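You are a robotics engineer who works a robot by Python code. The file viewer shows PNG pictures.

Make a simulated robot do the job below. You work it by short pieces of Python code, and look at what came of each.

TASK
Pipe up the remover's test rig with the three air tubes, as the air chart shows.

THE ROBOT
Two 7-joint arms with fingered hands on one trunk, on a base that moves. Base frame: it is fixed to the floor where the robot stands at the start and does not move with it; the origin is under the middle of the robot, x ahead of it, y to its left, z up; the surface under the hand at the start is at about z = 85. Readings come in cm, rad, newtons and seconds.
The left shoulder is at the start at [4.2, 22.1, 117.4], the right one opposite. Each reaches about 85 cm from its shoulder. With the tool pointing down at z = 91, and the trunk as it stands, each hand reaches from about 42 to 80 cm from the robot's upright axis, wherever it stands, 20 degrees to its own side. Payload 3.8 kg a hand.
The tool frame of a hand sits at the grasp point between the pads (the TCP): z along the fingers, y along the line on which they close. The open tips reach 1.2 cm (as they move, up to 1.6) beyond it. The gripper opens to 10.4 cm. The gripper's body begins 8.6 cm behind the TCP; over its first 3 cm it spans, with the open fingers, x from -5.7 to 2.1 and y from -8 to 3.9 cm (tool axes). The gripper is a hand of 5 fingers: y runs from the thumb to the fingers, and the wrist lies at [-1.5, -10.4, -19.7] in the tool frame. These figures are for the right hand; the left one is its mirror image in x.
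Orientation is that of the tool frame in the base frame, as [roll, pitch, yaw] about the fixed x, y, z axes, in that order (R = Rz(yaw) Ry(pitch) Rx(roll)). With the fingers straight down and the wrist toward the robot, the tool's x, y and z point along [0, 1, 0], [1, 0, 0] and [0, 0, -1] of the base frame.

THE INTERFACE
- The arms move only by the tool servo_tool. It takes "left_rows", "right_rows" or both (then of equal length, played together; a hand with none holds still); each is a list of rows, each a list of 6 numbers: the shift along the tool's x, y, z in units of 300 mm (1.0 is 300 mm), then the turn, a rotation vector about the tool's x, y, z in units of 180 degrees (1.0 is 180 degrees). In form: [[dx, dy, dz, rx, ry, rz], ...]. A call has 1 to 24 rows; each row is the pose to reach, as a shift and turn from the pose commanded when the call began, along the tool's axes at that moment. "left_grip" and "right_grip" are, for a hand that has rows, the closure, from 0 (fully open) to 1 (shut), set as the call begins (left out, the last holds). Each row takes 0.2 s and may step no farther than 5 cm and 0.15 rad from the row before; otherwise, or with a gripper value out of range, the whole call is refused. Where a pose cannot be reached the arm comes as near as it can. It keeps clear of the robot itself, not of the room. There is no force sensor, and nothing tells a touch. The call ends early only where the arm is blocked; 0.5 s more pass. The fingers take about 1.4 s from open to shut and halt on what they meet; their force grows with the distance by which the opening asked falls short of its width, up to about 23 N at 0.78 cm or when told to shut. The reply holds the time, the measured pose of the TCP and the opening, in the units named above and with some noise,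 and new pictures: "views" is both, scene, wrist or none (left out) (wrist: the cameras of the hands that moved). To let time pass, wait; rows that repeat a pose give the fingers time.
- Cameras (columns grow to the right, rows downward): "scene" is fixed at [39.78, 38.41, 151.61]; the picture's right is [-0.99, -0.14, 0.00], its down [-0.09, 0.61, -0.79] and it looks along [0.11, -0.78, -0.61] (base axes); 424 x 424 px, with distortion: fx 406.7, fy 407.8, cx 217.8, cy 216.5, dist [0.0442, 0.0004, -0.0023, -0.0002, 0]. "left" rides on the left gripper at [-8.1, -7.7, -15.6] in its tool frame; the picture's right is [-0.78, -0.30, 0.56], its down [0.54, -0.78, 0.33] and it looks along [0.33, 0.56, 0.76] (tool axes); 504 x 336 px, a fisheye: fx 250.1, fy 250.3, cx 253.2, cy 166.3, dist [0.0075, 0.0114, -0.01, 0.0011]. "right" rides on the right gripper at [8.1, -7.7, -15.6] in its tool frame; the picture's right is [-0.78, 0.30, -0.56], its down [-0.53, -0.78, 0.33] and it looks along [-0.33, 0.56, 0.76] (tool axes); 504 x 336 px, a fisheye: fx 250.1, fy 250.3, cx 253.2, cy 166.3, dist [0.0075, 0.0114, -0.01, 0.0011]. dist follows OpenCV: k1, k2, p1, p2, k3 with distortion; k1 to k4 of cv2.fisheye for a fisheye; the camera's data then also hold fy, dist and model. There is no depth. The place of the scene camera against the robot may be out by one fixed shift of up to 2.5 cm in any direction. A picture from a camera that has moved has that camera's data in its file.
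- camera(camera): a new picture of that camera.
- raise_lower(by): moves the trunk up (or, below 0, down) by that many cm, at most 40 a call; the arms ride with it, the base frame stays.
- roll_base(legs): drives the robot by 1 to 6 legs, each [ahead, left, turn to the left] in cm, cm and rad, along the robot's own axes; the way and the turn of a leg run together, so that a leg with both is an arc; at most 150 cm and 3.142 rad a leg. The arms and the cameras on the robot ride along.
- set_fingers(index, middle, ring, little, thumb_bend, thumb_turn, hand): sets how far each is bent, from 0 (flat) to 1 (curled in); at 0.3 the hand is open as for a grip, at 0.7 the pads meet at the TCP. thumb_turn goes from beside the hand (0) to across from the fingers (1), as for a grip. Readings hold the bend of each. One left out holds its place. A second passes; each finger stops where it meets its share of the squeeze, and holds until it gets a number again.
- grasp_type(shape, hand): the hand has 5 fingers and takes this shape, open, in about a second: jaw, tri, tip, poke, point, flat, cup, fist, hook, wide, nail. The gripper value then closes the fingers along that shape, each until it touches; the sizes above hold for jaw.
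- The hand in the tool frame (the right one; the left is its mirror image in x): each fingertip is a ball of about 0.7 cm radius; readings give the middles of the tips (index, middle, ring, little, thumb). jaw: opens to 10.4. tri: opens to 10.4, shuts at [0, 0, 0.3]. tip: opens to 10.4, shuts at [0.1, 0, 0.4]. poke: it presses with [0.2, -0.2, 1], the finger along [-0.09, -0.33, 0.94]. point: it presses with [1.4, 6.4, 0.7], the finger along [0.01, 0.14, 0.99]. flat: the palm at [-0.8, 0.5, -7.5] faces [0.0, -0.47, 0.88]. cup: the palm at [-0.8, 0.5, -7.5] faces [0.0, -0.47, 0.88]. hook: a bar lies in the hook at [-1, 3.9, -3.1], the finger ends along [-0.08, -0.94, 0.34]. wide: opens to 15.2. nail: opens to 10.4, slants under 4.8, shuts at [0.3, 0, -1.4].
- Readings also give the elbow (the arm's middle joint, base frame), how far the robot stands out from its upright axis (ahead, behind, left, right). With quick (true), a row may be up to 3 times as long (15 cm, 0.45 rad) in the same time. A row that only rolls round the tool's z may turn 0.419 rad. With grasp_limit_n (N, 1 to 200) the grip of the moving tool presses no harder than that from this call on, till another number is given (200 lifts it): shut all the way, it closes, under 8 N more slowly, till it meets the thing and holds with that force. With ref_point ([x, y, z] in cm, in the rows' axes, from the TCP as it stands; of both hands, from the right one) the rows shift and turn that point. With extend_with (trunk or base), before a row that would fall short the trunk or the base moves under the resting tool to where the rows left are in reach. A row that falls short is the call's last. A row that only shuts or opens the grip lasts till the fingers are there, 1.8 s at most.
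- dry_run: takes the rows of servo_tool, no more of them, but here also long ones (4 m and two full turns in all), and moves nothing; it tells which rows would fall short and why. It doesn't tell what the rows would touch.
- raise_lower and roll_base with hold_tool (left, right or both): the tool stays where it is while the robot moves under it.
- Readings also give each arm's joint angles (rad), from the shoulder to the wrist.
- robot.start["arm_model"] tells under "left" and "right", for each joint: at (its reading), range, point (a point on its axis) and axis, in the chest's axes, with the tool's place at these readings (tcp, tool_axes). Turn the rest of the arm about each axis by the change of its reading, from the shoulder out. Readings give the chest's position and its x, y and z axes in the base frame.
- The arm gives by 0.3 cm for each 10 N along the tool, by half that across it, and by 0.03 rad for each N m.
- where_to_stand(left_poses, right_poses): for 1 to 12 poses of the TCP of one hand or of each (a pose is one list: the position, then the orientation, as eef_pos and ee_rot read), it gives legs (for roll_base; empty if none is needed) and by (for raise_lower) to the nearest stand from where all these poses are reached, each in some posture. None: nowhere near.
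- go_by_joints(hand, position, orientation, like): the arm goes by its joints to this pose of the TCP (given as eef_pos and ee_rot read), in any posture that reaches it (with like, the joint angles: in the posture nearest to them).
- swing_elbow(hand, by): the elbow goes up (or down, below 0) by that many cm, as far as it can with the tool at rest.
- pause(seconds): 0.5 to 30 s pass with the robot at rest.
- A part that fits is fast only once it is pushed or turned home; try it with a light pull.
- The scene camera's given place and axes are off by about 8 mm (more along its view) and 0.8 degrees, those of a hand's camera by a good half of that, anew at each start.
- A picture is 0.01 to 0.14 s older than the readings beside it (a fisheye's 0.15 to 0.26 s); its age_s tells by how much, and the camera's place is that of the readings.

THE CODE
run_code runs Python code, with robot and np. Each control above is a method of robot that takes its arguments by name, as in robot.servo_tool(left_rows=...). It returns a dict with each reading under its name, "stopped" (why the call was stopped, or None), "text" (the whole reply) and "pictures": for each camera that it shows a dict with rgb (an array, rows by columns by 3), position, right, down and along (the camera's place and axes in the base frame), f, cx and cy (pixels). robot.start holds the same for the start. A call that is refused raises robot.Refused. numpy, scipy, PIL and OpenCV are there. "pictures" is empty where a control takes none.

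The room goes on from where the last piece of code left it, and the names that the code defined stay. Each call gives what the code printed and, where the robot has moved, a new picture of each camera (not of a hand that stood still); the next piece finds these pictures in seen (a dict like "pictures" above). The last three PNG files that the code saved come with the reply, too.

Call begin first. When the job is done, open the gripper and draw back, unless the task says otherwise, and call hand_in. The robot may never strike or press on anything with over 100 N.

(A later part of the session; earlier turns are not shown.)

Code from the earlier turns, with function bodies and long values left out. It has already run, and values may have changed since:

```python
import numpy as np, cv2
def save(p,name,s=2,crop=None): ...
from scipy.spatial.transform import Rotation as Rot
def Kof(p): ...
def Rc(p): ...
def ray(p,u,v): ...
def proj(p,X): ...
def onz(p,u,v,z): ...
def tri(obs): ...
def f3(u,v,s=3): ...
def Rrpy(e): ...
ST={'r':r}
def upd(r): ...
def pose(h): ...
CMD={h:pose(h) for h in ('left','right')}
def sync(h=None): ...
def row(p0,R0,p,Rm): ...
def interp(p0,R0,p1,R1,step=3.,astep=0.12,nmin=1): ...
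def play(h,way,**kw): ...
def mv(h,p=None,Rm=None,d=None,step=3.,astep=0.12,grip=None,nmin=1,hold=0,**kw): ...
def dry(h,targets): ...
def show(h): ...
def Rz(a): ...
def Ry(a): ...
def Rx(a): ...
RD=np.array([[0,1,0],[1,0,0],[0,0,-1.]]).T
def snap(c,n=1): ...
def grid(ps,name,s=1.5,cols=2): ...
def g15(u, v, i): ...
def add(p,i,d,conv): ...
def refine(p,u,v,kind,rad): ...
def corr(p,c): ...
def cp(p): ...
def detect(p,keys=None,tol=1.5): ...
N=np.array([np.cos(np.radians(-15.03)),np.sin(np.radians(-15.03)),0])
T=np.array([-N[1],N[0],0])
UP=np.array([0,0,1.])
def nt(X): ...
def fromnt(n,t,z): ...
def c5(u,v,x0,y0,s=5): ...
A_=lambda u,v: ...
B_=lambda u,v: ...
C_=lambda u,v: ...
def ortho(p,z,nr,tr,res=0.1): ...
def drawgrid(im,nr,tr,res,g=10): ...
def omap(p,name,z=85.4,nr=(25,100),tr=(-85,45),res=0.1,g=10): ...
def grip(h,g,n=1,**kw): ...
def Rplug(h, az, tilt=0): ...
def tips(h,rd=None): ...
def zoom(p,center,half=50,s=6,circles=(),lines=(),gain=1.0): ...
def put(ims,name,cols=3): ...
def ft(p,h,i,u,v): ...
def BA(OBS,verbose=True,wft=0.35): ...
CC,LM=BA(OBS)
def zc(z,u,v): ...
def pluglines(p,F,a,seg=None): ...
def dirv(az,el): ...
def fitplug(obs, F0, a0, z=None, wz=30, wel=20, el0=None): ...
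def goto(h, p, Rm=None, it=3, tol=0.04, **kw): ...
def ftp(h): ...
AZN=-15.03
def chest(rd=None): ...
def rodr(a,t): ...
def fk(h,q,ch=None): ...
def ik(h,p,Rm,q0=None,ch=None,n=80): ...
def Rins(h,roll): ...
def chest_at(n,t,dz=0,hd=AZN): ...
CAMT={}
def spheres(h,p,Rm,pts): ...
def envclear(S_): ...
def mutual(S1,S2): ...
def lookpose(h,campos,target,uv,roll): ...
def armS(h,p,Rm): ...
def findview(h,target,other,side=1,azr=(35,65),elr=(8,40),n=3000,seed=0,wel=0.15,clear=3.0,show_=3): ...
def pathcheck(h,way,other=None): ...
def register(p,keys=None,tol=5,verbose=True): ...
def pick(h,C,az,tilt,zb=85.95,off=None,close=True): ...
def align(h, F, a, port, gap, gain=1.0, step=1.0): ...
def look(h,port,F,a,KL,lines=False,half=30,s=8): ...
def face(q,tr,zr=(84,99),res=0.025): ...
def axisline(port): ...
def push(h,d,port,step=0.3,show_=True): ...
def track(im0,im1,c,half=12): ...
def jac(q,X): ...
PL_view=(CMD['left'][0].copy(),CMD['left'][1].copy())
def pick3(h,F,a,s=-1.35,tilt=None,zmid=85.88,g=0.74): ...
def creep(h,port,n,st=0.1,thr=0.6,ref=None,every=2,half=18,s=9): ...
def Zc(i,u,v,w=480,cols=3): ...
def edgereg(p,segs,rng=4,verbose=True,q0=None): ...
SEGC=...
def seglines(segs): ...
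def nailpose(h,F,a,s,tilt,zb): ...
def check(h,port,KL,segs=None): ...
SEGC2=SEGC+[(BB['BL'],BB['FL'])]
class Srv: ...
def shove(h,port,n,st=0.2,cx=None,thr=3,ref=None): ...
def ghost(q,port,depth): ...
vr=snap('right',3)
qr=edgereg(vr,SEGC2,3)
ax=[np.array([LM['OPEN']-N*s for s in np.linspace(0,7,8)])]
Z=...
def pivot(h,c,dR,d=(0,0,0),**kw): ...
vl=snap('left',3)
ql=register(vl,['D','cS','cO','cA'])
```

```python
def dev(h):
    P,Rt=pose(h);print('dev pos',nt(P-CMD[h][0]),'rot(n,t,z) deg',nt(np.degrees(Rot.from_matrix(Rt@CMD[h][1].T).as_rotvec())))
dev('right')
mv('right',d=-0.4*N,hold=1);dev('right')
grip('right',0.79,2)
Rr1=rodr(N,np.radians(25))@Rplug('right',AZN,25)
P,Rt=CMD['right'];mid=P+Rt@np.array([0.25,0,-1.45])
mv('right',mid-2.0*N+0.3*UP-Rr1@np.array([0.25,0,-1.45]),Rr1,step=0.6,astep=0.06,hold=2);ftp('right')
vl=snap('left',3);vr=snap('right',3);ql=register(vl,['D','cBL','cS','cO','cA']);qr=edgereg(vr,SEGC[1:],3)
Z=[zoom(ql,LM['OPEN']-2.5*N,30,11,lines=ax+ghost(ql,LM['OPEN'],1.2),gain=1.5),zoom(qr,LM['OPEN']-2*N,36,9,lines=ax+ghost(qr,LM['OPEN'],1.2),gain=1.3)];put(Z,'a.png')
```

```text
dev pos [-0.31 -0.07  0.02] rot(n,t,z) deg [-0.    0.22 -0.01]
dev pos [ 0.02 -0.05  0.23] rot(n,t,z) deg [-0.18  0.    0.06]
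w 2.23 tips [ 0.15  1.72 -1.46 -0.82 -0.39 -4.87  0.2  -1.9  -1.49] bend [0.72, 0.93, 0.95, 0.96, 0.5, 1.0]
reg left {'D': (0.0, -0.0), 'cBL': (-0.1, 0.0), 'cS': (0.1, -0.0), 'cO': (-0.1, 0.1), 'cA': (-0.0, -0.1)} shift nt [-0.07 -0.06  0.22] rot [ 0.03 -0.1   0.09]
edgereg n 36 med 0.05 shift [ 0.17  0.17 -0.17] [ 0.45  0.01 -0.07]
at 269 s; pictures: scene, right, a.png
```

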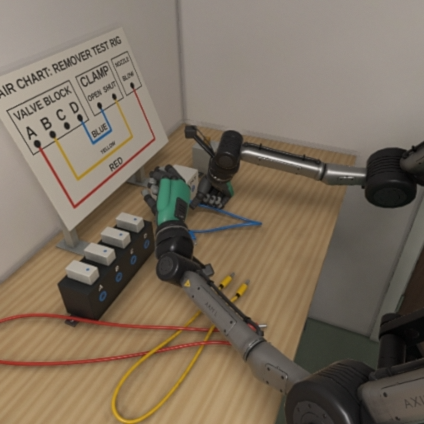

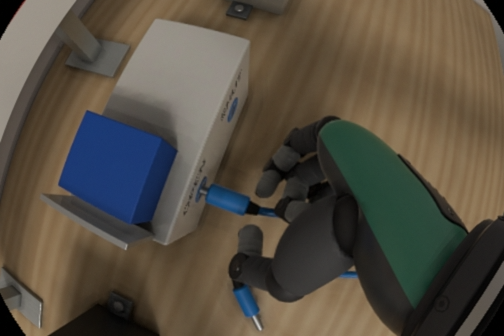

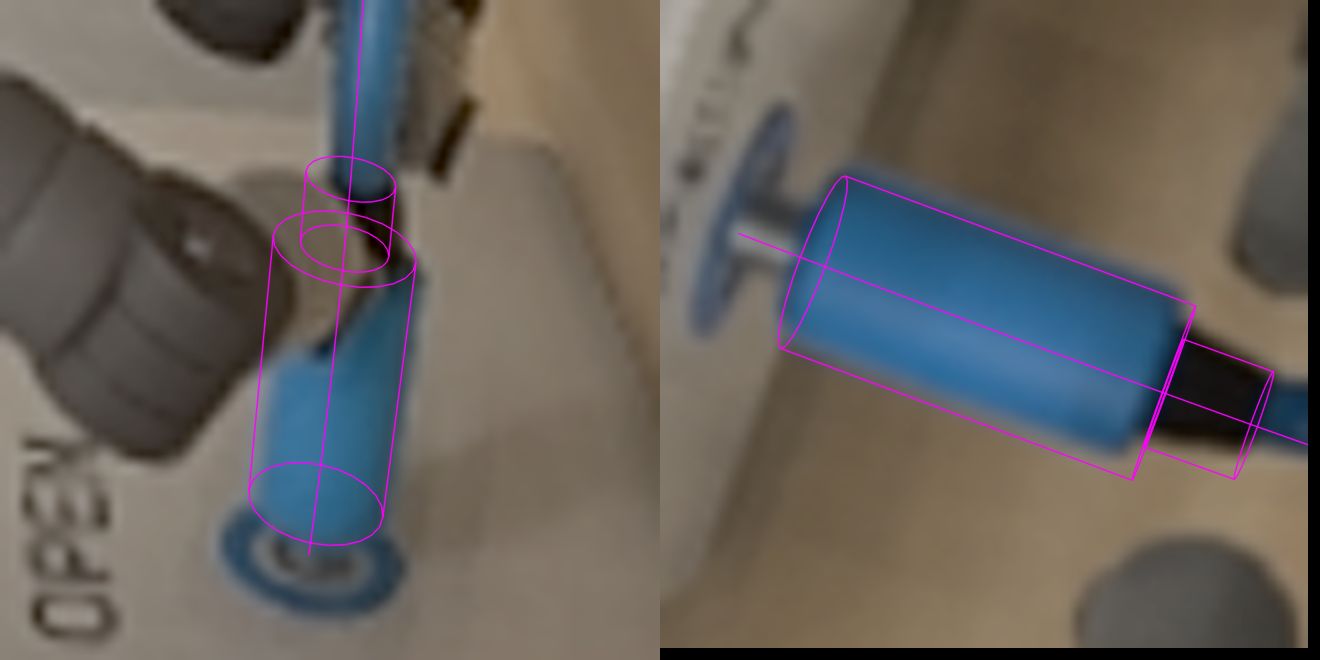

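```python
Xs=onz(cp(vr),*proj(qr,LM['OPEN']-2.6*N+0.0*T),89.72);print(nt(Xs))
Xs=Xs-0.08*T
P,Rt=pose('right');TN=np.array([0.3,-0.1,-1.5])
mv('right',d=Xs-(P+Rt@TN),step=0.6,hold=2)
grip('right',1.0,4);ftp('right');dev('right')
def shove2(h,port,n,st=0.2,maxdev=0.85):
    o='left' if h=='right' else 'right';ims=[];P0c=CMD[h][0].copy()
    for i in range(n):
        if i or st>0: mv(h,d=st*N,hold=1)
        r=ST['r'];tp=np.array(r[h+'_fingertips'])[[0,4]];e=nt(pose(h)[0]-CMD[h][0])
        print('%.2f'%((CMD[h][0]-P0c)@N),'err',e,'w',r[h+'_grip_width'],tp.ravel())
        ims.append(np.vstack([zoom(snap(o,1),port-1.5*N,24,5,gain=1.5)[0],zoom(snap(h,1),port-1.5*N,30,4,gain=1.3)[0]]))
        if -e[0]>maxdev: break
    put(ims[-6:],'a.png',6)
shove2('right',LM['OPEN'],6)
```

```text
[ 67.46 -26.02  89.72]
w 0.69 tips [ 0.38  1.01 -1.24 -0.8  -0.4  -5.69  0.14 -1.16 -1.49] bend [0.74, 1.0, 1.0, 1.0, 0.5, 1.0]
dev pos [-0.    0.02  0.2 ] rot(n,t,z) deg [-0.01  0.12 -0.08]
0.20 err [-0.32 -0.14  0.19] w 0.68 [ 0.38  1.01 -1.24  0.14 -1.16 -1.49]
0.40 err [-0.48 -0.16  0.19] w 0.68 [ 0.32  1.07 -1.29  0.14 -1.16 -1.49]
0.60 err [-0.52 -0.1   0.13] w 0.69 [ 0.32  1.07 -1.29  0.04 -1.21 -1.61]
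0.80 err [-0.44 -0.07  0.13] w 0.68 [ 0.32  1.07 -1.29 -0.06 -1.2  -1.62]
1.00 err [-0.58 -0.22  0.22] w 0.69 [ 0.48  0.95 -1.27 -0.08 -1.17 -1.56]
1.20 err [-0.72 -0.06  0.14] w 0.74 [ 0.48  0.95 -1.27 -0.08 -1.17 -1.56]
at 279 s; pictures: scene, right, a.png
```

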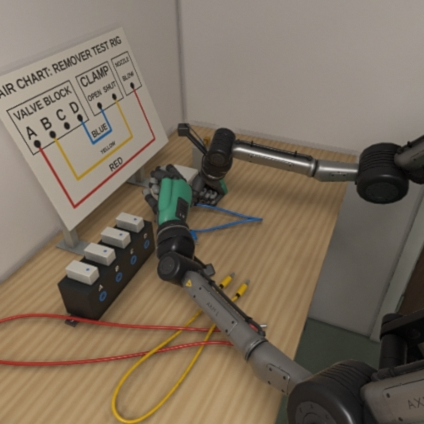

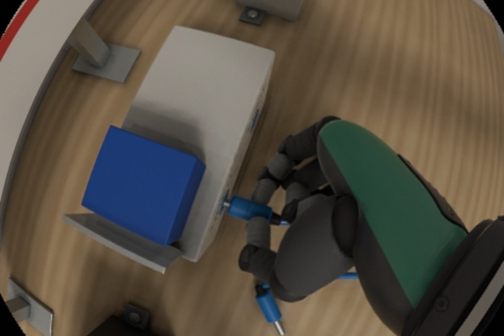

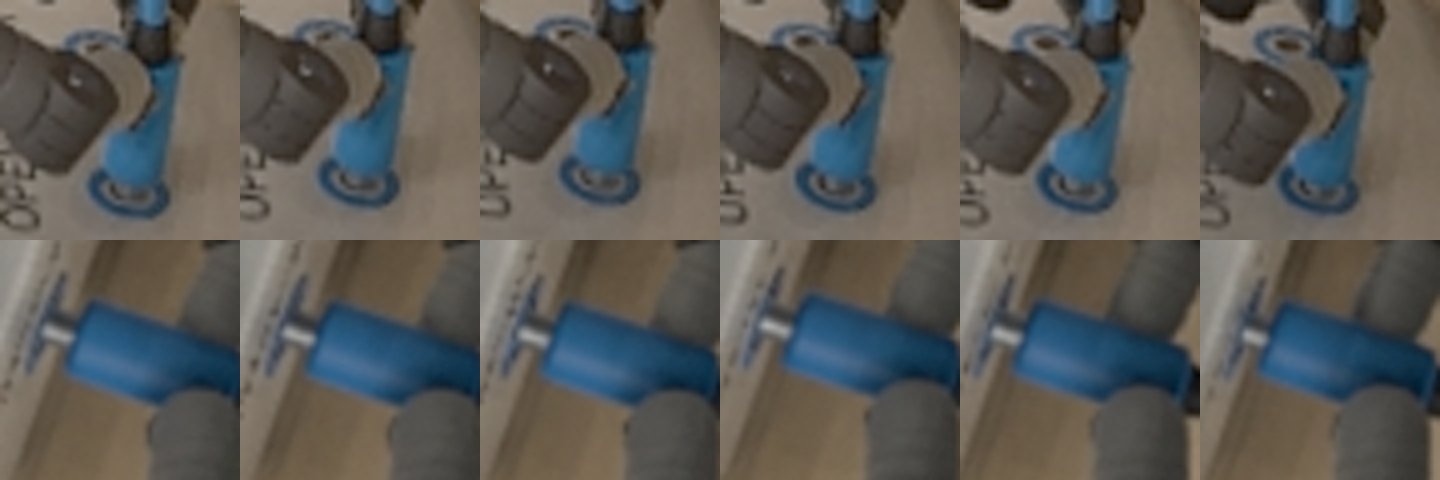

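```python
def wiggle(h,rad=0.15,turns=2,dn=0.0):
    P,Rt=CMD[h];way=[]
    for i in range(1,8*turns+1):
        an=2*np.pi*i/8;way.append((P+rad*(np.cos(an)*T+np.sin(an)*UP)+dn*N*i/(8*turns),Rt))
    way+=[(P+dn*N,Rt)]*2
    return play(h,way)
mv('right',d=-0.1*N)
vh0=snap('right',3)
wiggle('right');dev('right');ftp('right')
vh1=snap('right',3);vl=snap('left',3)
put([zoom(vh0,LM['OPEN']-1.5*N,30,9,gain=1.3),zoom(vh1,LM['OPEN']-1.5*N,30,9,gain=1.3),zoom(vl,LM['OPEN']-1.5*N,30,9,gain=1.5)],'a.png')
```

```text
dev pos [-0.37 -0.04  0.15] rot(n,t,z) deg [0.12 0.21 0.08]
w 0.69 tips [ 0.48  0.95 -1.27 -0.79 -0.17 -5.97  0.3  -1.21 -1.57] bend [0.74, 1.0, 1.0, 1.0, 0.5, 1.0]
at 283 s; pictures: scene, a.png
```

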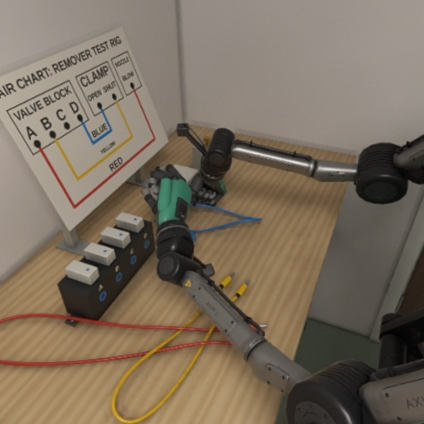

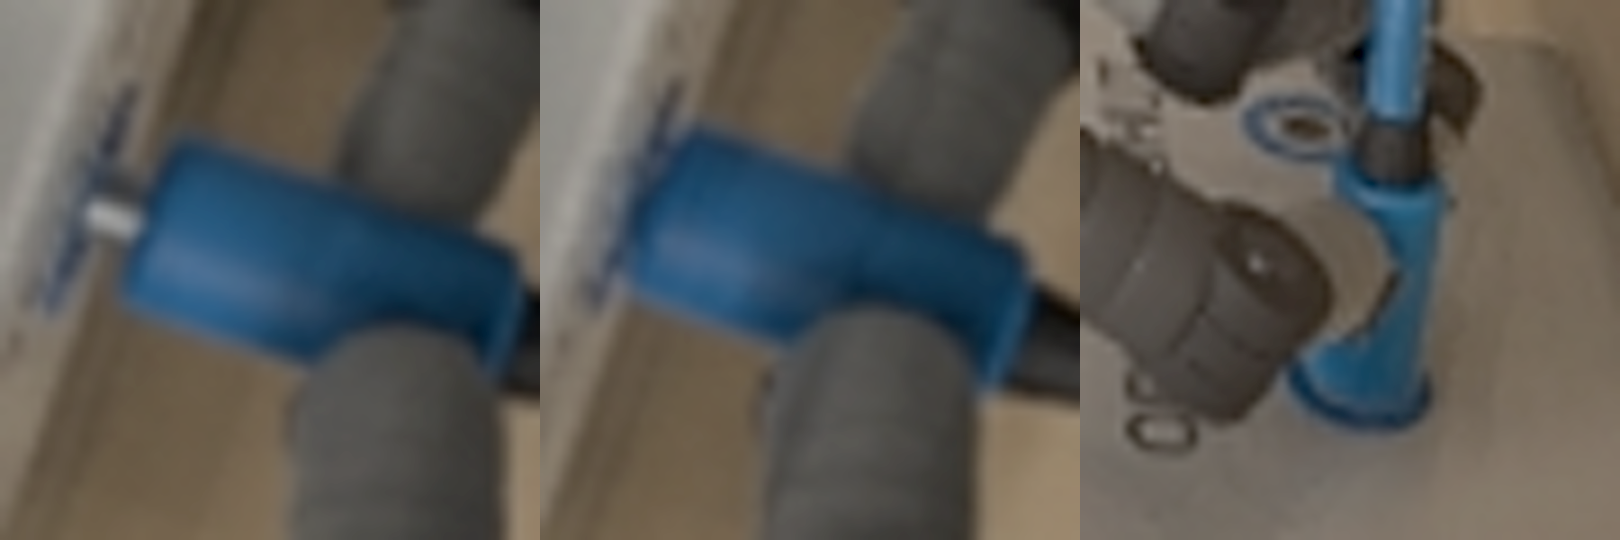

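```python
wiggle('right',0.12,1,0.2);dev('right')
vh0=snap('right',3)
mv('right',d=-0.7*N,step=0.3,hold=1);dev('right')
mv('right',d=-0.3*N,step=0.3,hold=1);dev('right')
wiggle('right',0.1,1);dev('right');ftp('right')
vh1=snap('right',3);vl=snap('left',3)
put([zoom(vh0,LM['OPEN']-1.5*N,30,9,gain=1.3),zoom(vh1,LM['OPEN']-1.5*N,30,9,gain=1.3),zoom(vl,LM['OPEN']-1.5*N,30,9,gain=1.5)],'a.png')
```

```text
dev pos [-0.39 -0.04  0.14] rot(n,t,z) deg [0.1  0.1  0.02]
dev pos [ 0.13 -0.07  0.2 ] rot(n,t,z) deg [ 0.07 -0.01  0.03]
dev pos [ 0.37 -0.06  0.25] rot(n,t,z) deg [ 0.07 -0.01  0.03]
dev pos [ 0.39 -0.04  0.37] rot(n,t,z) deg [-0.04 -0.05  0.1 ]
w 0.56 tips [ 0.48  0.95 -1.27 -0.79 -0.17 -5.97  0.29 -1.22 -1.49] bend [0.74, 1.0, 1.0, 1.0, 0.5, 1.0]
at 289 s; pictures: scene, a.png
```

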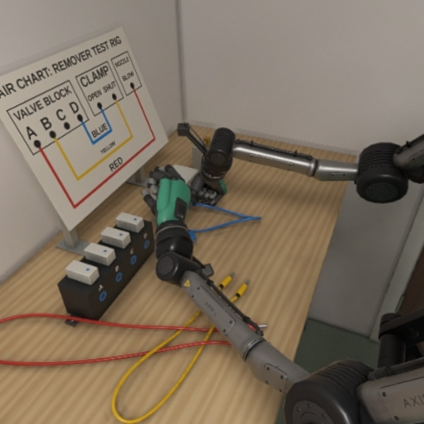

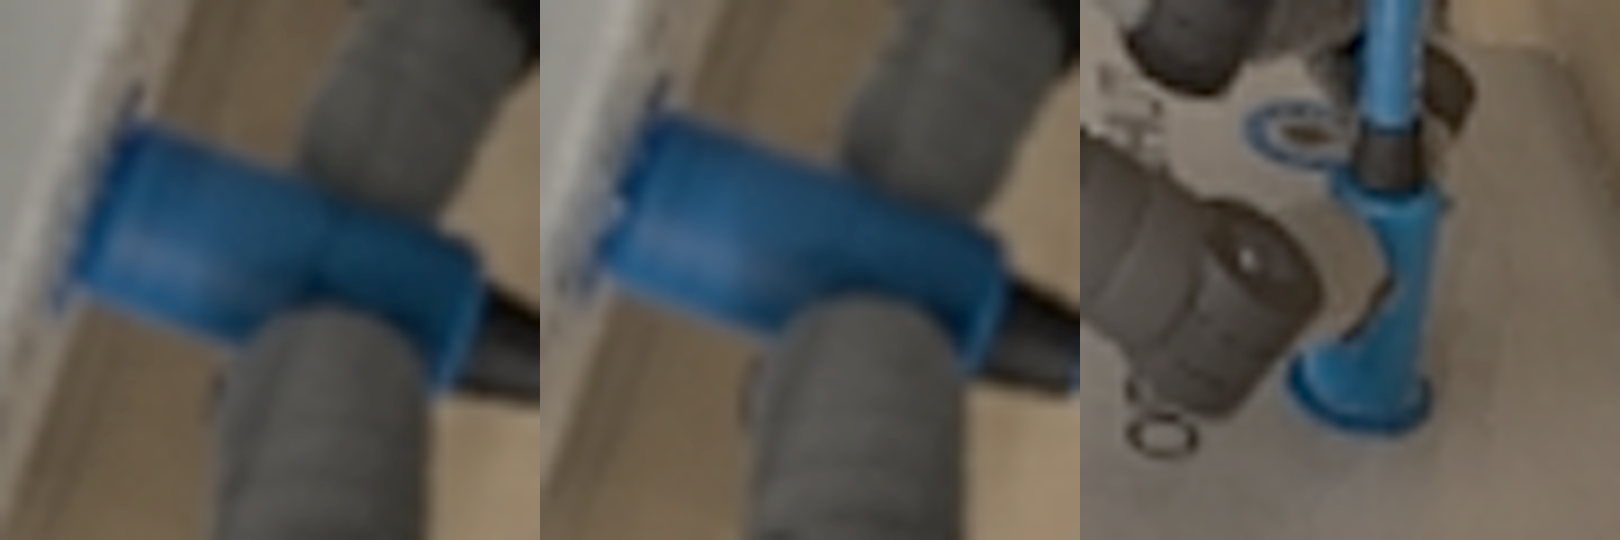

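```python
mv('right',d=0.6*N,step=0.3,hold=1);dev('right')
mv('right',d=-0.3*N,hold=1)
grip('right',0.72,2)
mv('right',d=-1.0*N+5*(rodr(N,np.radians(25))@UP),step=1.2)
mv('right',fromnt(58,-30,100),Rplug('right',AZN+10,15),step=2,hold=1)
mv('left',PL_view[0]+12*T-8*N+6*UP,step=2.5,hold=1)
sc=snap('scene',4);vr=snap('right',2);vl=snap('left',2)
omap(cp(sc),'a.png',z=85.8,nr=(30,80),tr=(-60,35),res=0.08)
```

```text
dev pos [-0.16 -0.04  0.22] rot(n,t,z) deg [0.07 0.22 0.06]
at 297 s; pictures: scene, right, left, a.png
```

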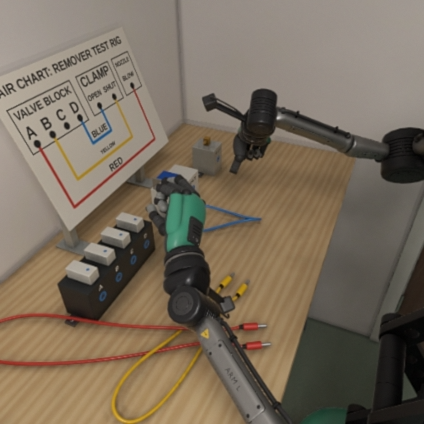

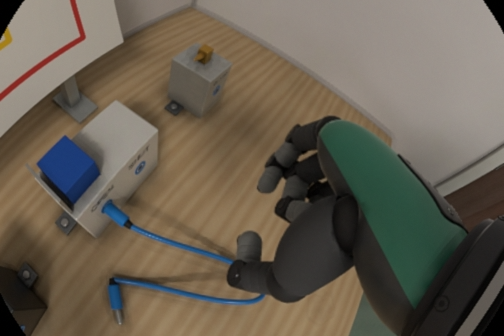

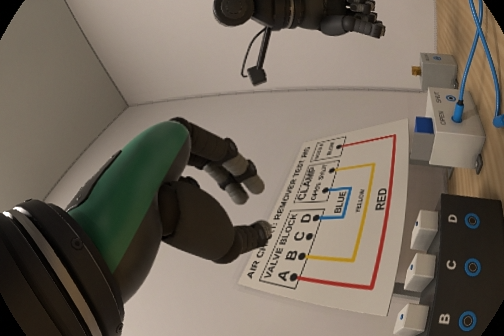

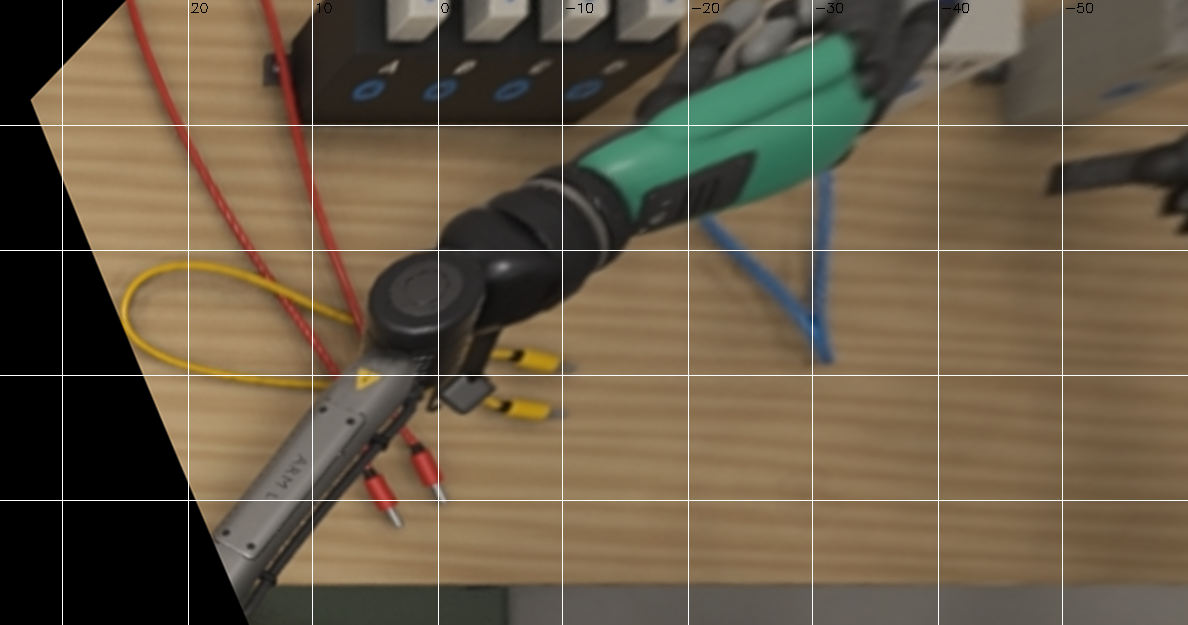

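```python
qr=register(vr,['SHUT','BLOW','cBL']);
mv('left',fromnt(52,8,106),Rz(-50)@Ry(-25)@RD,step=2.5,hold=2)
vl=snap('left',3);ql=register(vl,['A','B','C','D','SHUT','BLOW','cBL','cS','cO','cA'])
Xp=onz(qr,116,298,86);print(nt(Xp))
Z=[zoom(ql,Xp,30,9,gain=1.3),zoom(qr,Xp,30,9,gain=1.3)];put(Z,'a.png')
```

```text
reg right {'SHUT': (-0.0, 0.0), 'BLOW': (0.0, -0.0)} shift nt [-0.05  0.07  0.12] rot [ 0.04  0.03 -0.01]
reg left {'B': (0.0, 0.1), 'C': (0.1, -0.1), 'D': (-0.1, 0.0), 'SHUT': (-0.0, -0.0), 'BLOW': (-0.0, 0.3), 'cBL': (-0.1, -0.3), 'cS': (0.1, -0.1), 'cO': (-0.0, -0.0), 'cA': (0.1, 0.0)} shift nt [-0.15  0.03 -0.02] rot [ 0.32 -0.28  0.13]
[ 64.01 -18.29  86.  ]
at 300 s; pictures: scene, left, a.png
```

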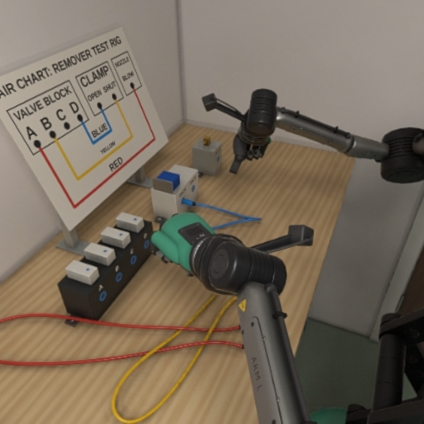

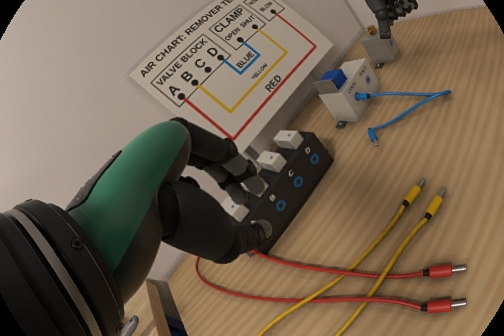

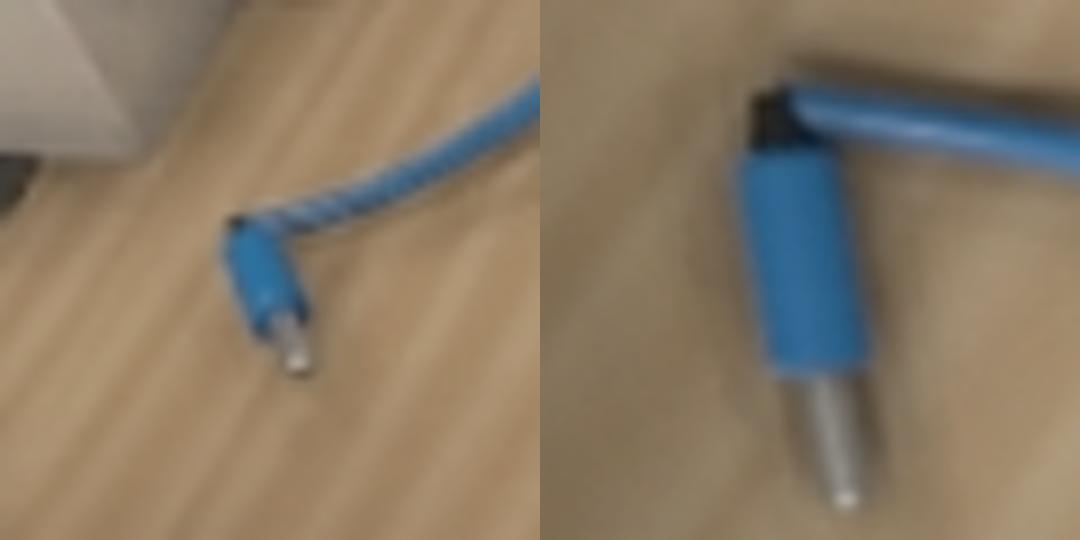

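```python
F,a=fitplug([(ql,1.6,*zc(Z[0],296,357)),(ql,0,*zc(Z[0],281,318)),(ql,-3.4,*zc(Z[0],240,225)),(qr,1.6,*zc(Z[1],845-540,493)),(qr,0,*zc(Z[1],822-540,368)),(qr,-2.75,*zc(Z[1],787-540,160)),(qr,-3.5,*zc(Z[1],780-540,100))],Xp,T)
ct,Rct=CAMT['right'];pt=dict(vr,position=ct,right=Rct[:,0],down=Rct[:,1],along=Rct[:,2])
print('thumb knuckle in tool',onz(pt,228,275,-1.6),onz(pt,233,256,-1.6))
G,Rg=nailpose('right',F,a,-1.8,22,85.7)
for nm,l in dict(little=(-5.8,3,-3.5),littlek=(-5.8,3,-7),ring=(-3.3,4.5,-3),idx=(1,5.2,-3.5),thumb=(1.5,-5.5,-1.5),cam=(8.1,-7.7,-15.6),wrist=(-1.5,-10.4,-19.7)).items(): print(nm,nt(G+Rg@np.array(l)))
q,e,mg,pts=ik('right',G,Rg);print(e,mg,q,nt(pts[3]))
```

```text
F [ 56.61 -33.11  86.01] nt [ 63.26 -17.3   86.01] az,el [117.63   0.54] res [ 0.17  0.27 -0.22 -0.41  0.21  0.11  0.01 -0.08 -0.05  0.21  0.02 -0.2  -0.09  0.07]
thumb knuckle in tool [ 0.86 -4.51 -1.6 ] [ 0.97 -3.32 -1.6 ]
little [ 71.08 -21.2   85.32]
littlek [ 71.96 -22.17  88.56]
ring [ 70.48 -18.35  85.79]
idx [ 68.42 -15.08  87.86]
thumb [ 59.73 -21.44  86.2 ]
cam [ 57.55 -22.31 101.74]
wrist [ 62.63 -31.82 101.95]
2.6121954862651073e-14 0.631444806118008 [ 0.82  0.39 -0.66  0.67  1.49 -1.1  -0.85] [ 31.38 -31.48 112.41]
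at 300 s; pictures: none, as the robot has not moved
```

```python
mv('left',fromnt(50,14,108),step=2.5)
G,Rg=nailpose('right',F,a,-1.4,0,85.75)
grip('right',0.74)
way=[(fromnt(56,-24,100),Rplug('right',60,5)),(G+11*UP,Rg)]
pathcheck('right',way+[(G+3*UP,Rg)])
for p,Rm in way: mv('right',p,Rm,step=2.5,astep=0.11)
mv('right',G+5*UP,step=1.5,hold=2);show('right')
vr=snap('right',2);vl=snap('left',2)
put([zoom(vl,F+5*UP,70,5,gain=1.3),zoom(vr,F-a,50,7,lines=pluglines(vr,F,a))],'a.png')
```

```text
path: ikerr 0.00 margin 0.16 env -2.0 mutual 23.3
right pos [ 57.45 -34.58  89.4 ] err [-0.01 -0.05  0.12] rot err [0.17 0.05 0.11] w 2.64 q [0.66, 0.595, -0.695, 1.332, 1.073, -0.979, -0.436] elbow [15.77, -42.6, 110.68]
at 308 s; pictures: scene, right, left, a.png
```

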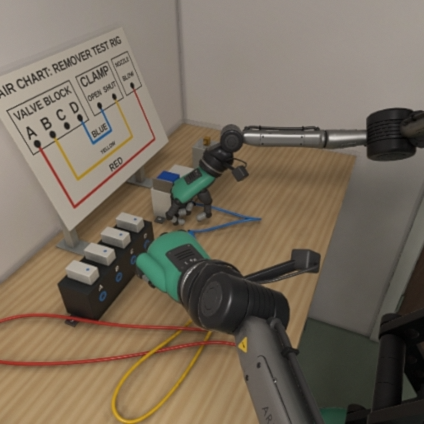

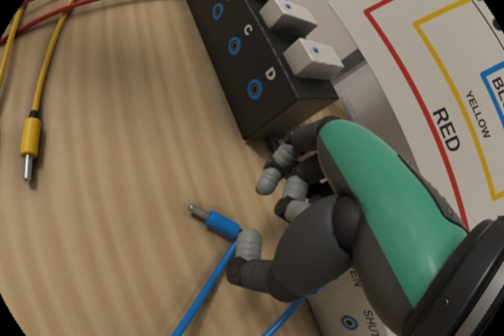

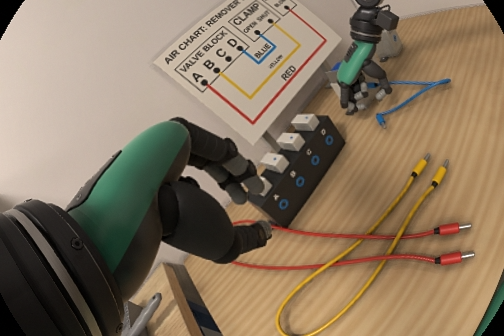

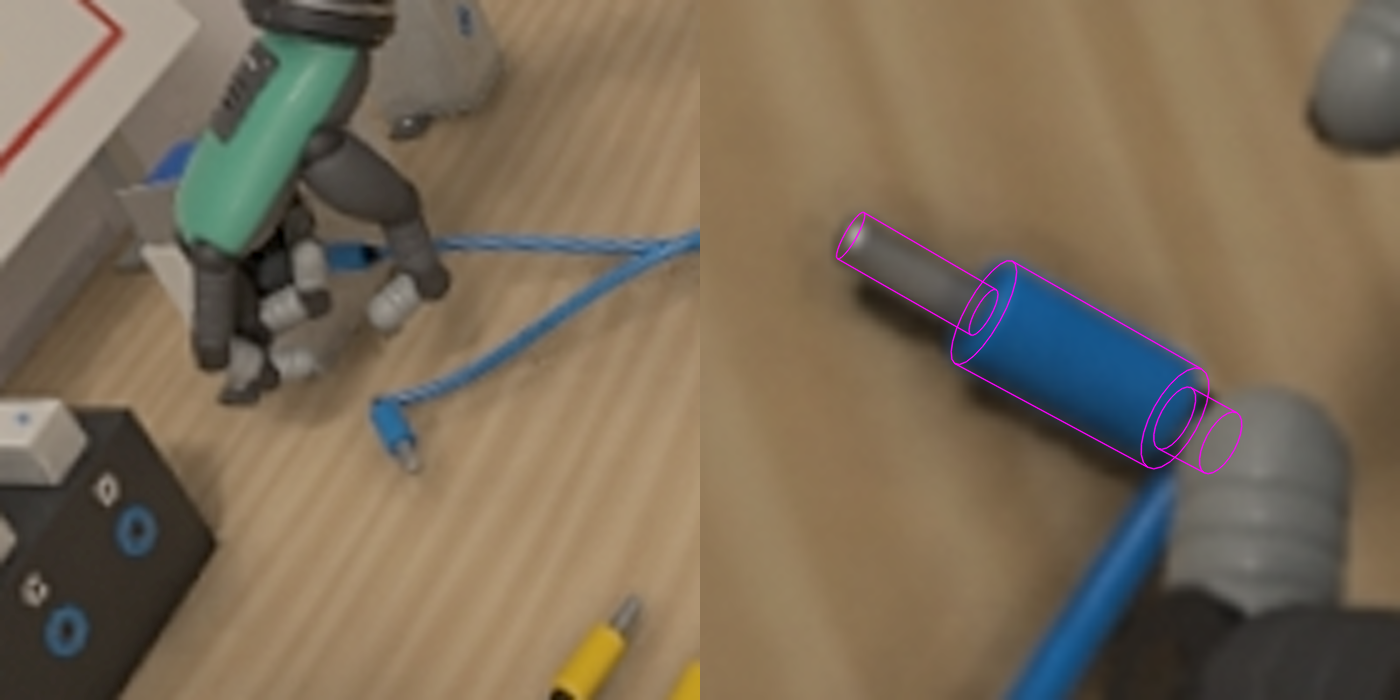

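```python
def descend(h,G,zs=(2.5,1.0,0.4),zb=85.72):
    for dz in zs:
        mv(h,G+dz*UP,step=0.7,hold=1);tp=tips(h)[[0,4]];e=nt(pose(h)[0]-CMD[h][0]);print(dz,nt(tp).ravel(),e)
        if np.linalg.norm(e)>0.55: print('contact?');return False
    z=tips(h)[[0,4],2].mean()
    mv(h,d=(zb-z)*UP,hold=1);print(nt(tips(h)[[0,4]]).ravel(),nt(pose(h)[0]-CMD[h][0]));ftp(h);return True
def pinch(h):
    grip(h,1.0,4,grasp_limit_n=8);ftp(h);grip(h,1.0,3,grasp_limit_n=200);ftp(h)
if descend('right',G):
    v0=snap('right',2);pinch('right');va=snap('right',2)
    mv('right',d=2.5*UP-1*N+0.5*T,step=0.8,hold=2);ftp('right');vb=snap('right',2)
    put([zoom(p,(250,215),45,5,gain=1.3) for p in (v0,va,vb)],'a.png')
```

```text
2.5 [ 65.9  -16.75  88.22  62.88 -19.59  88.44] [0.08 0.14 0.15]
1.0 [ 65.78 -16.76  86.87  62.75 -19.6   87.09] [-0.04  0.14  0.3 ]
0.4 [ 65.68 -16.9   86.09  62.66 -19.74  86.31] [-0.14  0.    0.12]
[ 65.78 -16.98  85.81  62.69 -19.85  85.93] [ 0.05 -0.09  0.21]
w 2.67 tips [ 0.28  2.   -1.39 -0.89 -0.49 -4.78  0.27 -2.22 -1.53] bend [0.71, 0.93, 0.95, 0.96, 0.5, 1.0]
w 0.92 tips [ 0.25  1.01 -1.4  -0.84 -0.4  -4.99  0.29 -1.35 -1.48] bend [0.75, 0.95, 0.97, 0.98, 0.5, 1.0]
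w 0.68 tips [ 0.42  0.85 -1.35 -0.9  -0.32 -5.79  0.27 -1.3  -1.46] bend [0.75, 1.0, 1.0, 1.0, 0.5, 1.0]
w 0.64 tips [ 0.42  0.85 -1.35 -0.9  -0.32 -5.79  0.27 -1.3  -1.46] bend [0.75, 1.0, 1.0, 1.0, 0.5, 1.0]
at 316 s; pictures: scene, right, a.png
```

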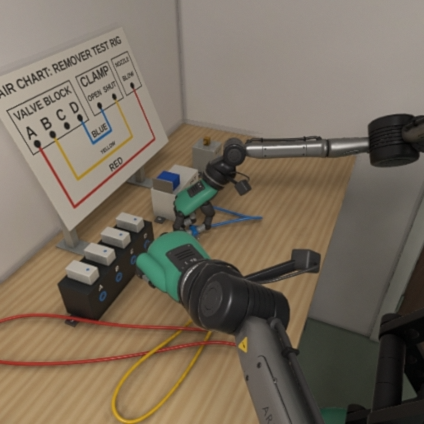

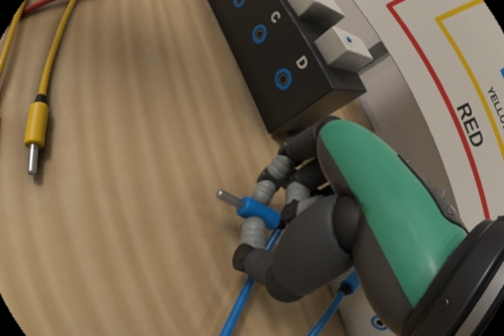

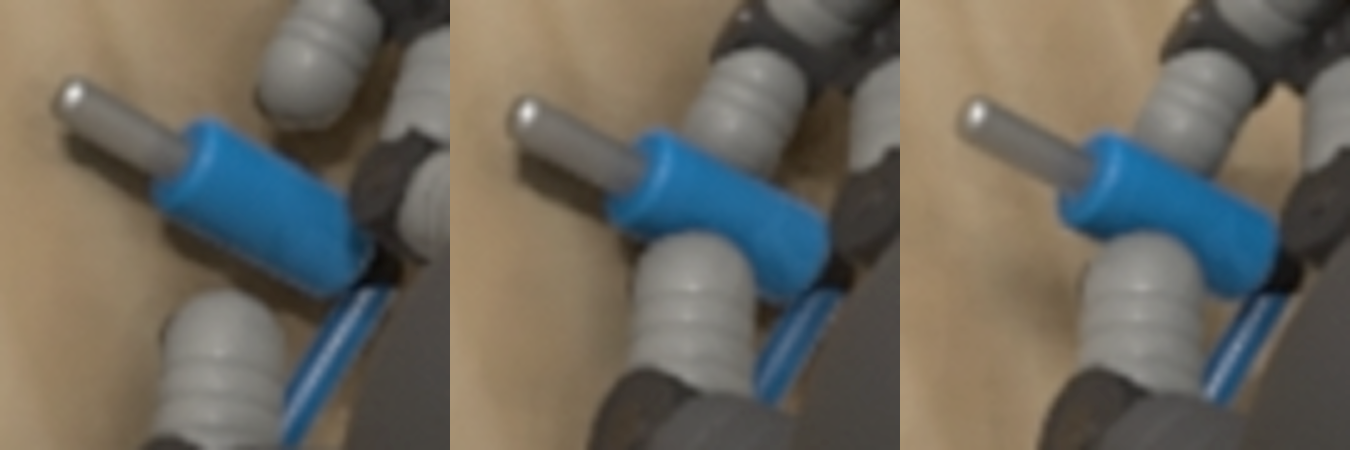

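```python
way=[(fromnt(61,-14,88),Rplug('right',95)),(fromnt(60.5,-12,88),Rplug('right',45)),(fromnt(60.5,-10,87.5),Rplug('right',AZN+5))]
pathcheck('right',way)
for p,Rm in way: r=mv('right',p,Rm,step=1.5,astep=0.1)
show('right');ftp('right')
mv('right',d=(0,0,84.45-87.5),step=0.7,hold=1);print(nt(tips('right')[[0,4]]).ravel())
grip('right',0.76,2)
P,Rt=CMD['right'];mid=P+Rt@TN;Rn=Rplug('right',AZN+5,24)
mv('right',mid+2*UP-Rn@TN,Rn,step=1,astep=0.08,hold=2)
vr=snap('right',3);vl=snap('left',3);qr=register(vr,['B','C','D']);ql=register(vl,['B','C','D','cBL','cS','cO','cA'])
Z=[zoom(ql,mid,30,9,gain=1.3),zoom(qr,mid+0.7*N,45,6,gain=1.3)];put(Z,'a.png')
```

```text
path: ikerr 0.00 margin 0.14 env -1.4 mutual 8.3
right pos [ 56.03 -25.3   87.69] err [0.19 0.05 0.19] rot err [ 0.05 -0.24  0.12] w 0.63 q [0.771, -0.065, -0.778, 0.951, -0.11, -1.89, 2.035] elbow [25.31, -25.69, 110.27]
w 0.63 tips [ 0.42  0.85 -1.35 -0.9  -0.32 -5.79  0.2  -1.28 -1.51] bend [0.75, 1.0, 1.0, 1.0, 0.5, 1.0]
[ 60.98 -10.83  85.93  60.57  -8.73  86.09]
reg right {'B': (-0.1, 0.0), 'C': (0.1, -0.1), 'D': (-0.1, 0.1)} shift nt [ 0.04 -0.02  0.02] rot [-0.12 -0.05  0.03]
reg left {'B': (-0.2, 0.0), 'C': (0.1, -0.1), 'D': (0.1, 0.0), 'cBL': (-0.1, -0.1), 'cS': (0.0, 0.0), 'cO': (0.0, 0.0), 'cA': (-0.0, 0.0)} shift nt [-0.01  0.05  0.05] rot [-0.06  0.01 -0.12]
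at 328 s; pictures: scene, right, a.png
```

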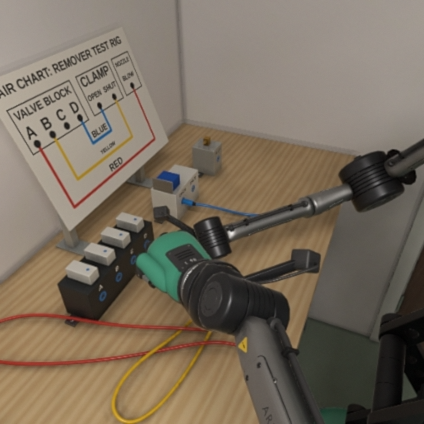

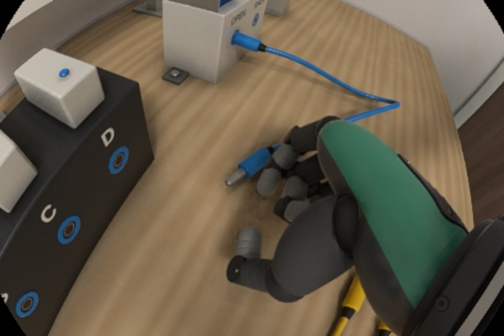

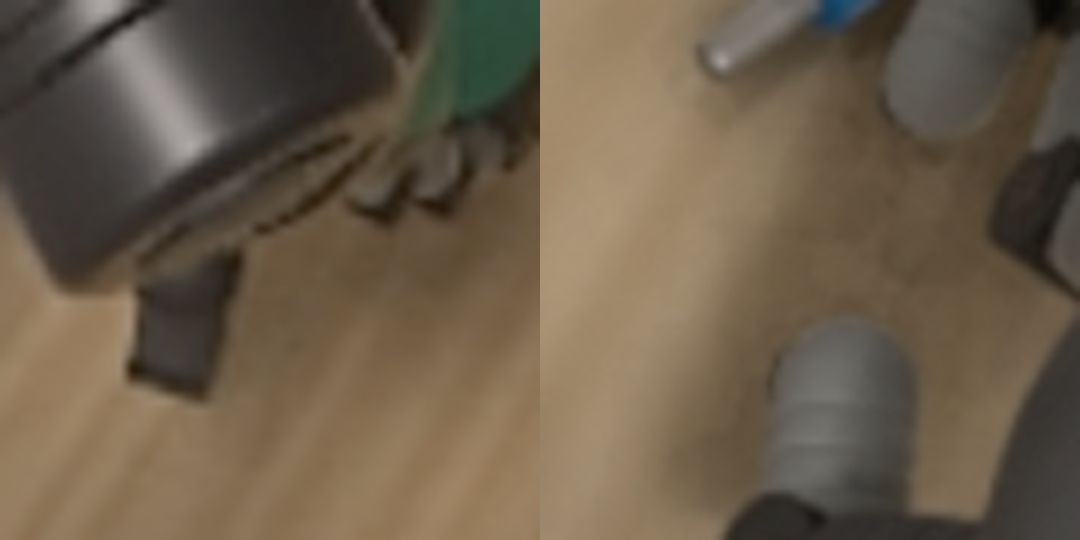

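```python
z=zoom(qr,(250,166),30,9,gain=1.3)
F,a=fitplug([(qr,1.6,229,183),(qr,0,243,171),(qr,-2.75,269,154)],fromnt(62,-14,86),T,z=86.0,el0=0)
put([zoom(qr,(250,166),30,9,lines=pluglines(qr,F,a),gain=1.3)],'b.png')
G,Rg=nailpose('right',F,a,-1.7,24,85.75)
way=[(CMD['right'][0]+3*UP,CMD['right'][1]),(G+5*UP,Rg)];pathcheck('right',way)
for p,Rm in way: r=mv('right',p,Rm,step=1.5,astep=0.1)
mv('right',G+3.5*UP,hold=2)
vr=snap('right',3);vl=snap('left',3);qr=cp(vr);qr['done']=1;ql=register(vl,['B','C','D','cBL','cS','cO','cA'])
Z=[zoom(ql,F-a,25,11,gain=1.3,lines=pluglines(ql,F,a)),zoom(qr,F-a,45,6,gain=1.3,lines=pluglines(qr,F,a))];put(Z,'a.png')
```

```text
F [ 57.38 -29.34  86.  ] nt [ 63.03 -13.46  86.  ] az,el [49.99 -2.09] res [-0.31 -0.59  1.06  0.45 -0.81  0.24]
path: ikerr 0.00 margin 0.21 env 0.4 mutual 6.7
reg left {'B': (-0.2, 0.1), 'C': (0.1, -0.1), 'D': (0.1, 0.0), 'cBL': (-0.1, -0.1), 'cS': (0.0, 0.1), 'cO': (0.0, 0.0), 'cA': (0.0, 0.0)} shift nt [-0.01  0.07  0.03] rot [-0.05  0.02 -0.13]
at 332 s; pictures: scene, right, b.png, a.png
```

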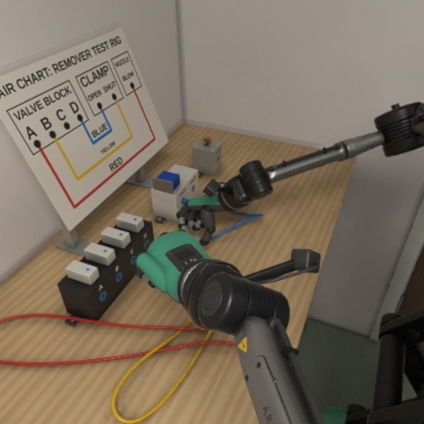

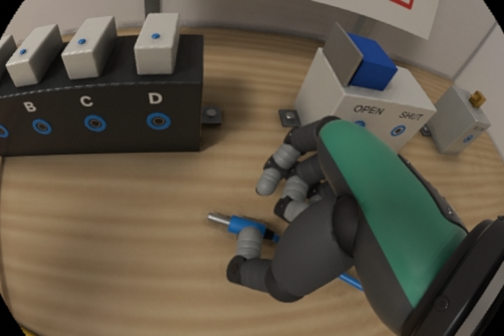

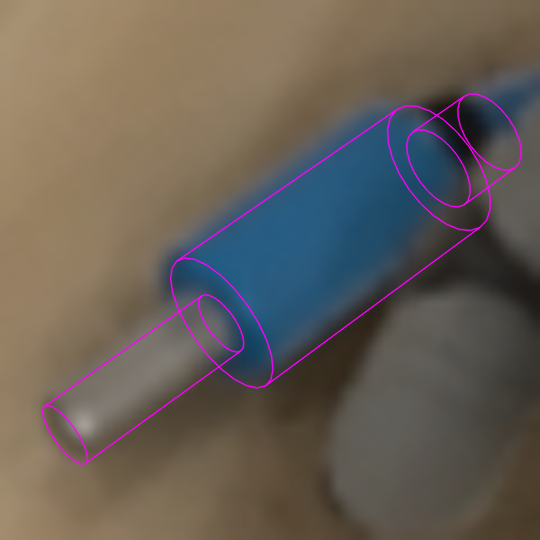

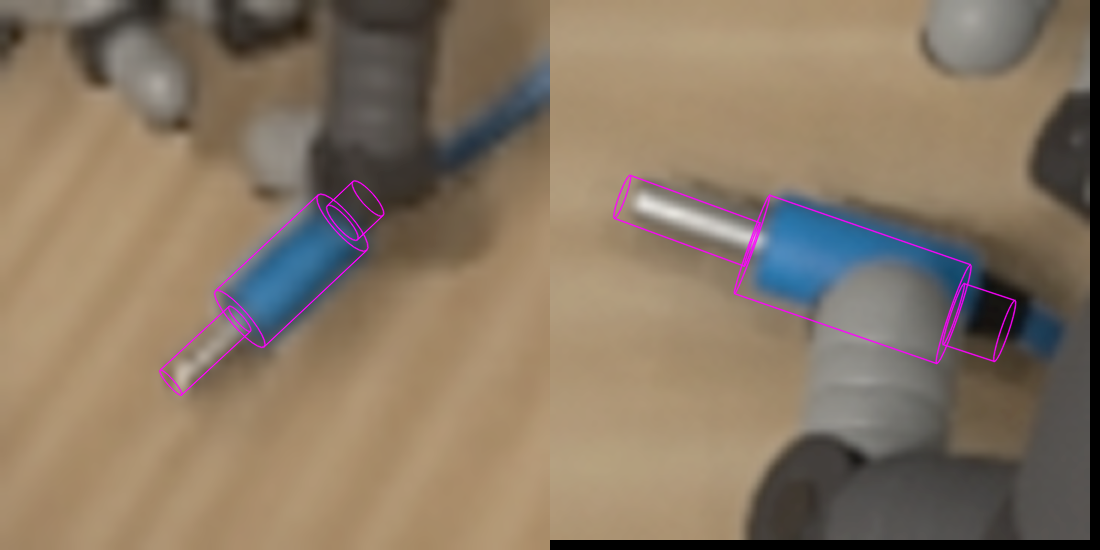

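```python
F,a=fitplug([(qr,1.55,*zc(Z[1],643-550,198)),(qr,0,*zc(Z[1],768-550,240)),(qr,-3.5,*zc(Z[1],1028-550,315))],F,a,z=86.05,el0=0)
G,Rg=nailpose('right',F,a,-1.7,24,85.75)
mv('right',G+3.2*UP,Rg)
if descend('right',G,zb=85.68):
    v0=snap('right',2);pinch('right');va=snap('right',2)
    mv('right',d=2.5*UP,step=0.8,hold=2);ftp('right');vb=snap('right',2)
    put([zoom(p,(250,215),45,5,gain=1.3) for p in (v0,va,vb)],'a.png')
Ri=rodr(N,np.radians(25))@Rplug('right',AZN,22)
oth=np.vstack([armS('right',LM['D']-1.8*N-Ri@TN,Ri),armS('right',LM['D']-7*N-Ri@TN,Ri)])
best=findview('left',LM['D'],oth,azr=(50,70),elr=(8,30))
```

```text
F [ 57.39 -29.53  86.05] nt [ 63.09 -13.63  86.05] az,el [53.03 -0.66] res [ 1.31  0.6  -0.49 -0.35 -0.87 -0.14]
2.5 [ 64.61 -16.01  88.37  60.86 -14.56  88.51] [0.21 0.01 0.18]
1.0 [ 64.47 -16.08  86.88  60.72 -14.62  87.02] [ 0.08 -0.06  0.19]
0.4 [ 64.52 -16.    86.23  60.77 -14.55  86.37] [0.13 0.01 0.14]
[ 64.46 -16.02  85.76  60.8  -14.5   85.94] [ 0.07 -0.    0.3 ]
w 2.64 tips [ 0.21  2.01 -1.41 -0.9  -0.36 -4.71  0.32 -1.96 -1.58] bend [0.71, 0.93, 0.95, 0.96, 0.5, 1.0]
w 0.96 tips [ 0.39  1.1  -1.47 -0.8  -0.37 -5.12  0.31 -1.34 -1.63] bend [0.74, 0.96, 0.98, 0.99, 0.5, 1.0]
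w 0.74 tips [ 0.44  0.88 -1.35 -0.85 -0.11 -5.7   0.31 -1.34 -1.63] bend [0.75, 1.0, 1.0, 1.0, 0.5, 1.0]
w 0.65 tips [ 0.56  0.97 -1.36 -0.78 -0.22 -5.86  0.32 -1.32 -1.47] bend [0.75, 1.0, 1.0, 1.0, 0.5, 1.0]
ik right 0.00 0.39 [ 0.72 -0.01 -0.58  1.03  0.   -1.48  2.27]
ik right 0.00 0.39 [ 0.5  -0.01 -0.5   1.34 -0.14 -1.6   2.22]
score 19.8 tcp [ 75.87   3.11 103.44] x [ 51.91  15.37  19.19 440.    35.     1.6 ] mg 0.48 clear 3.3 [ 0.46  0.08 -0.36  1.19 -0.74  0.35  0.01] toolz [ 0.98 -0.07 -0.16]
score 20.6 tcp [ 77.1    2.2  103.49] x [ 57.3   17.66  19.53 440.    40.28   1.58] mg 0.64 clear 3.1 [ 0.63  0.23 -0.63  1.09 -0.39  0.36 -0.05] toolz [ 0.96 -0.17 -0.2 ]
score 21.4 tcp [ 76.61   3.78 103.  ] x [ 50.    21.1   19.86 440.    35.     1.5 ] mg 0.61 clear 3.3 [ 0.53  0.21 -0.56  1.26 -0.61  0.09  0.12] toolz [ 0.96 -0.   -0.3 ]
at 340 s; pictures: scene, right, a.png
```

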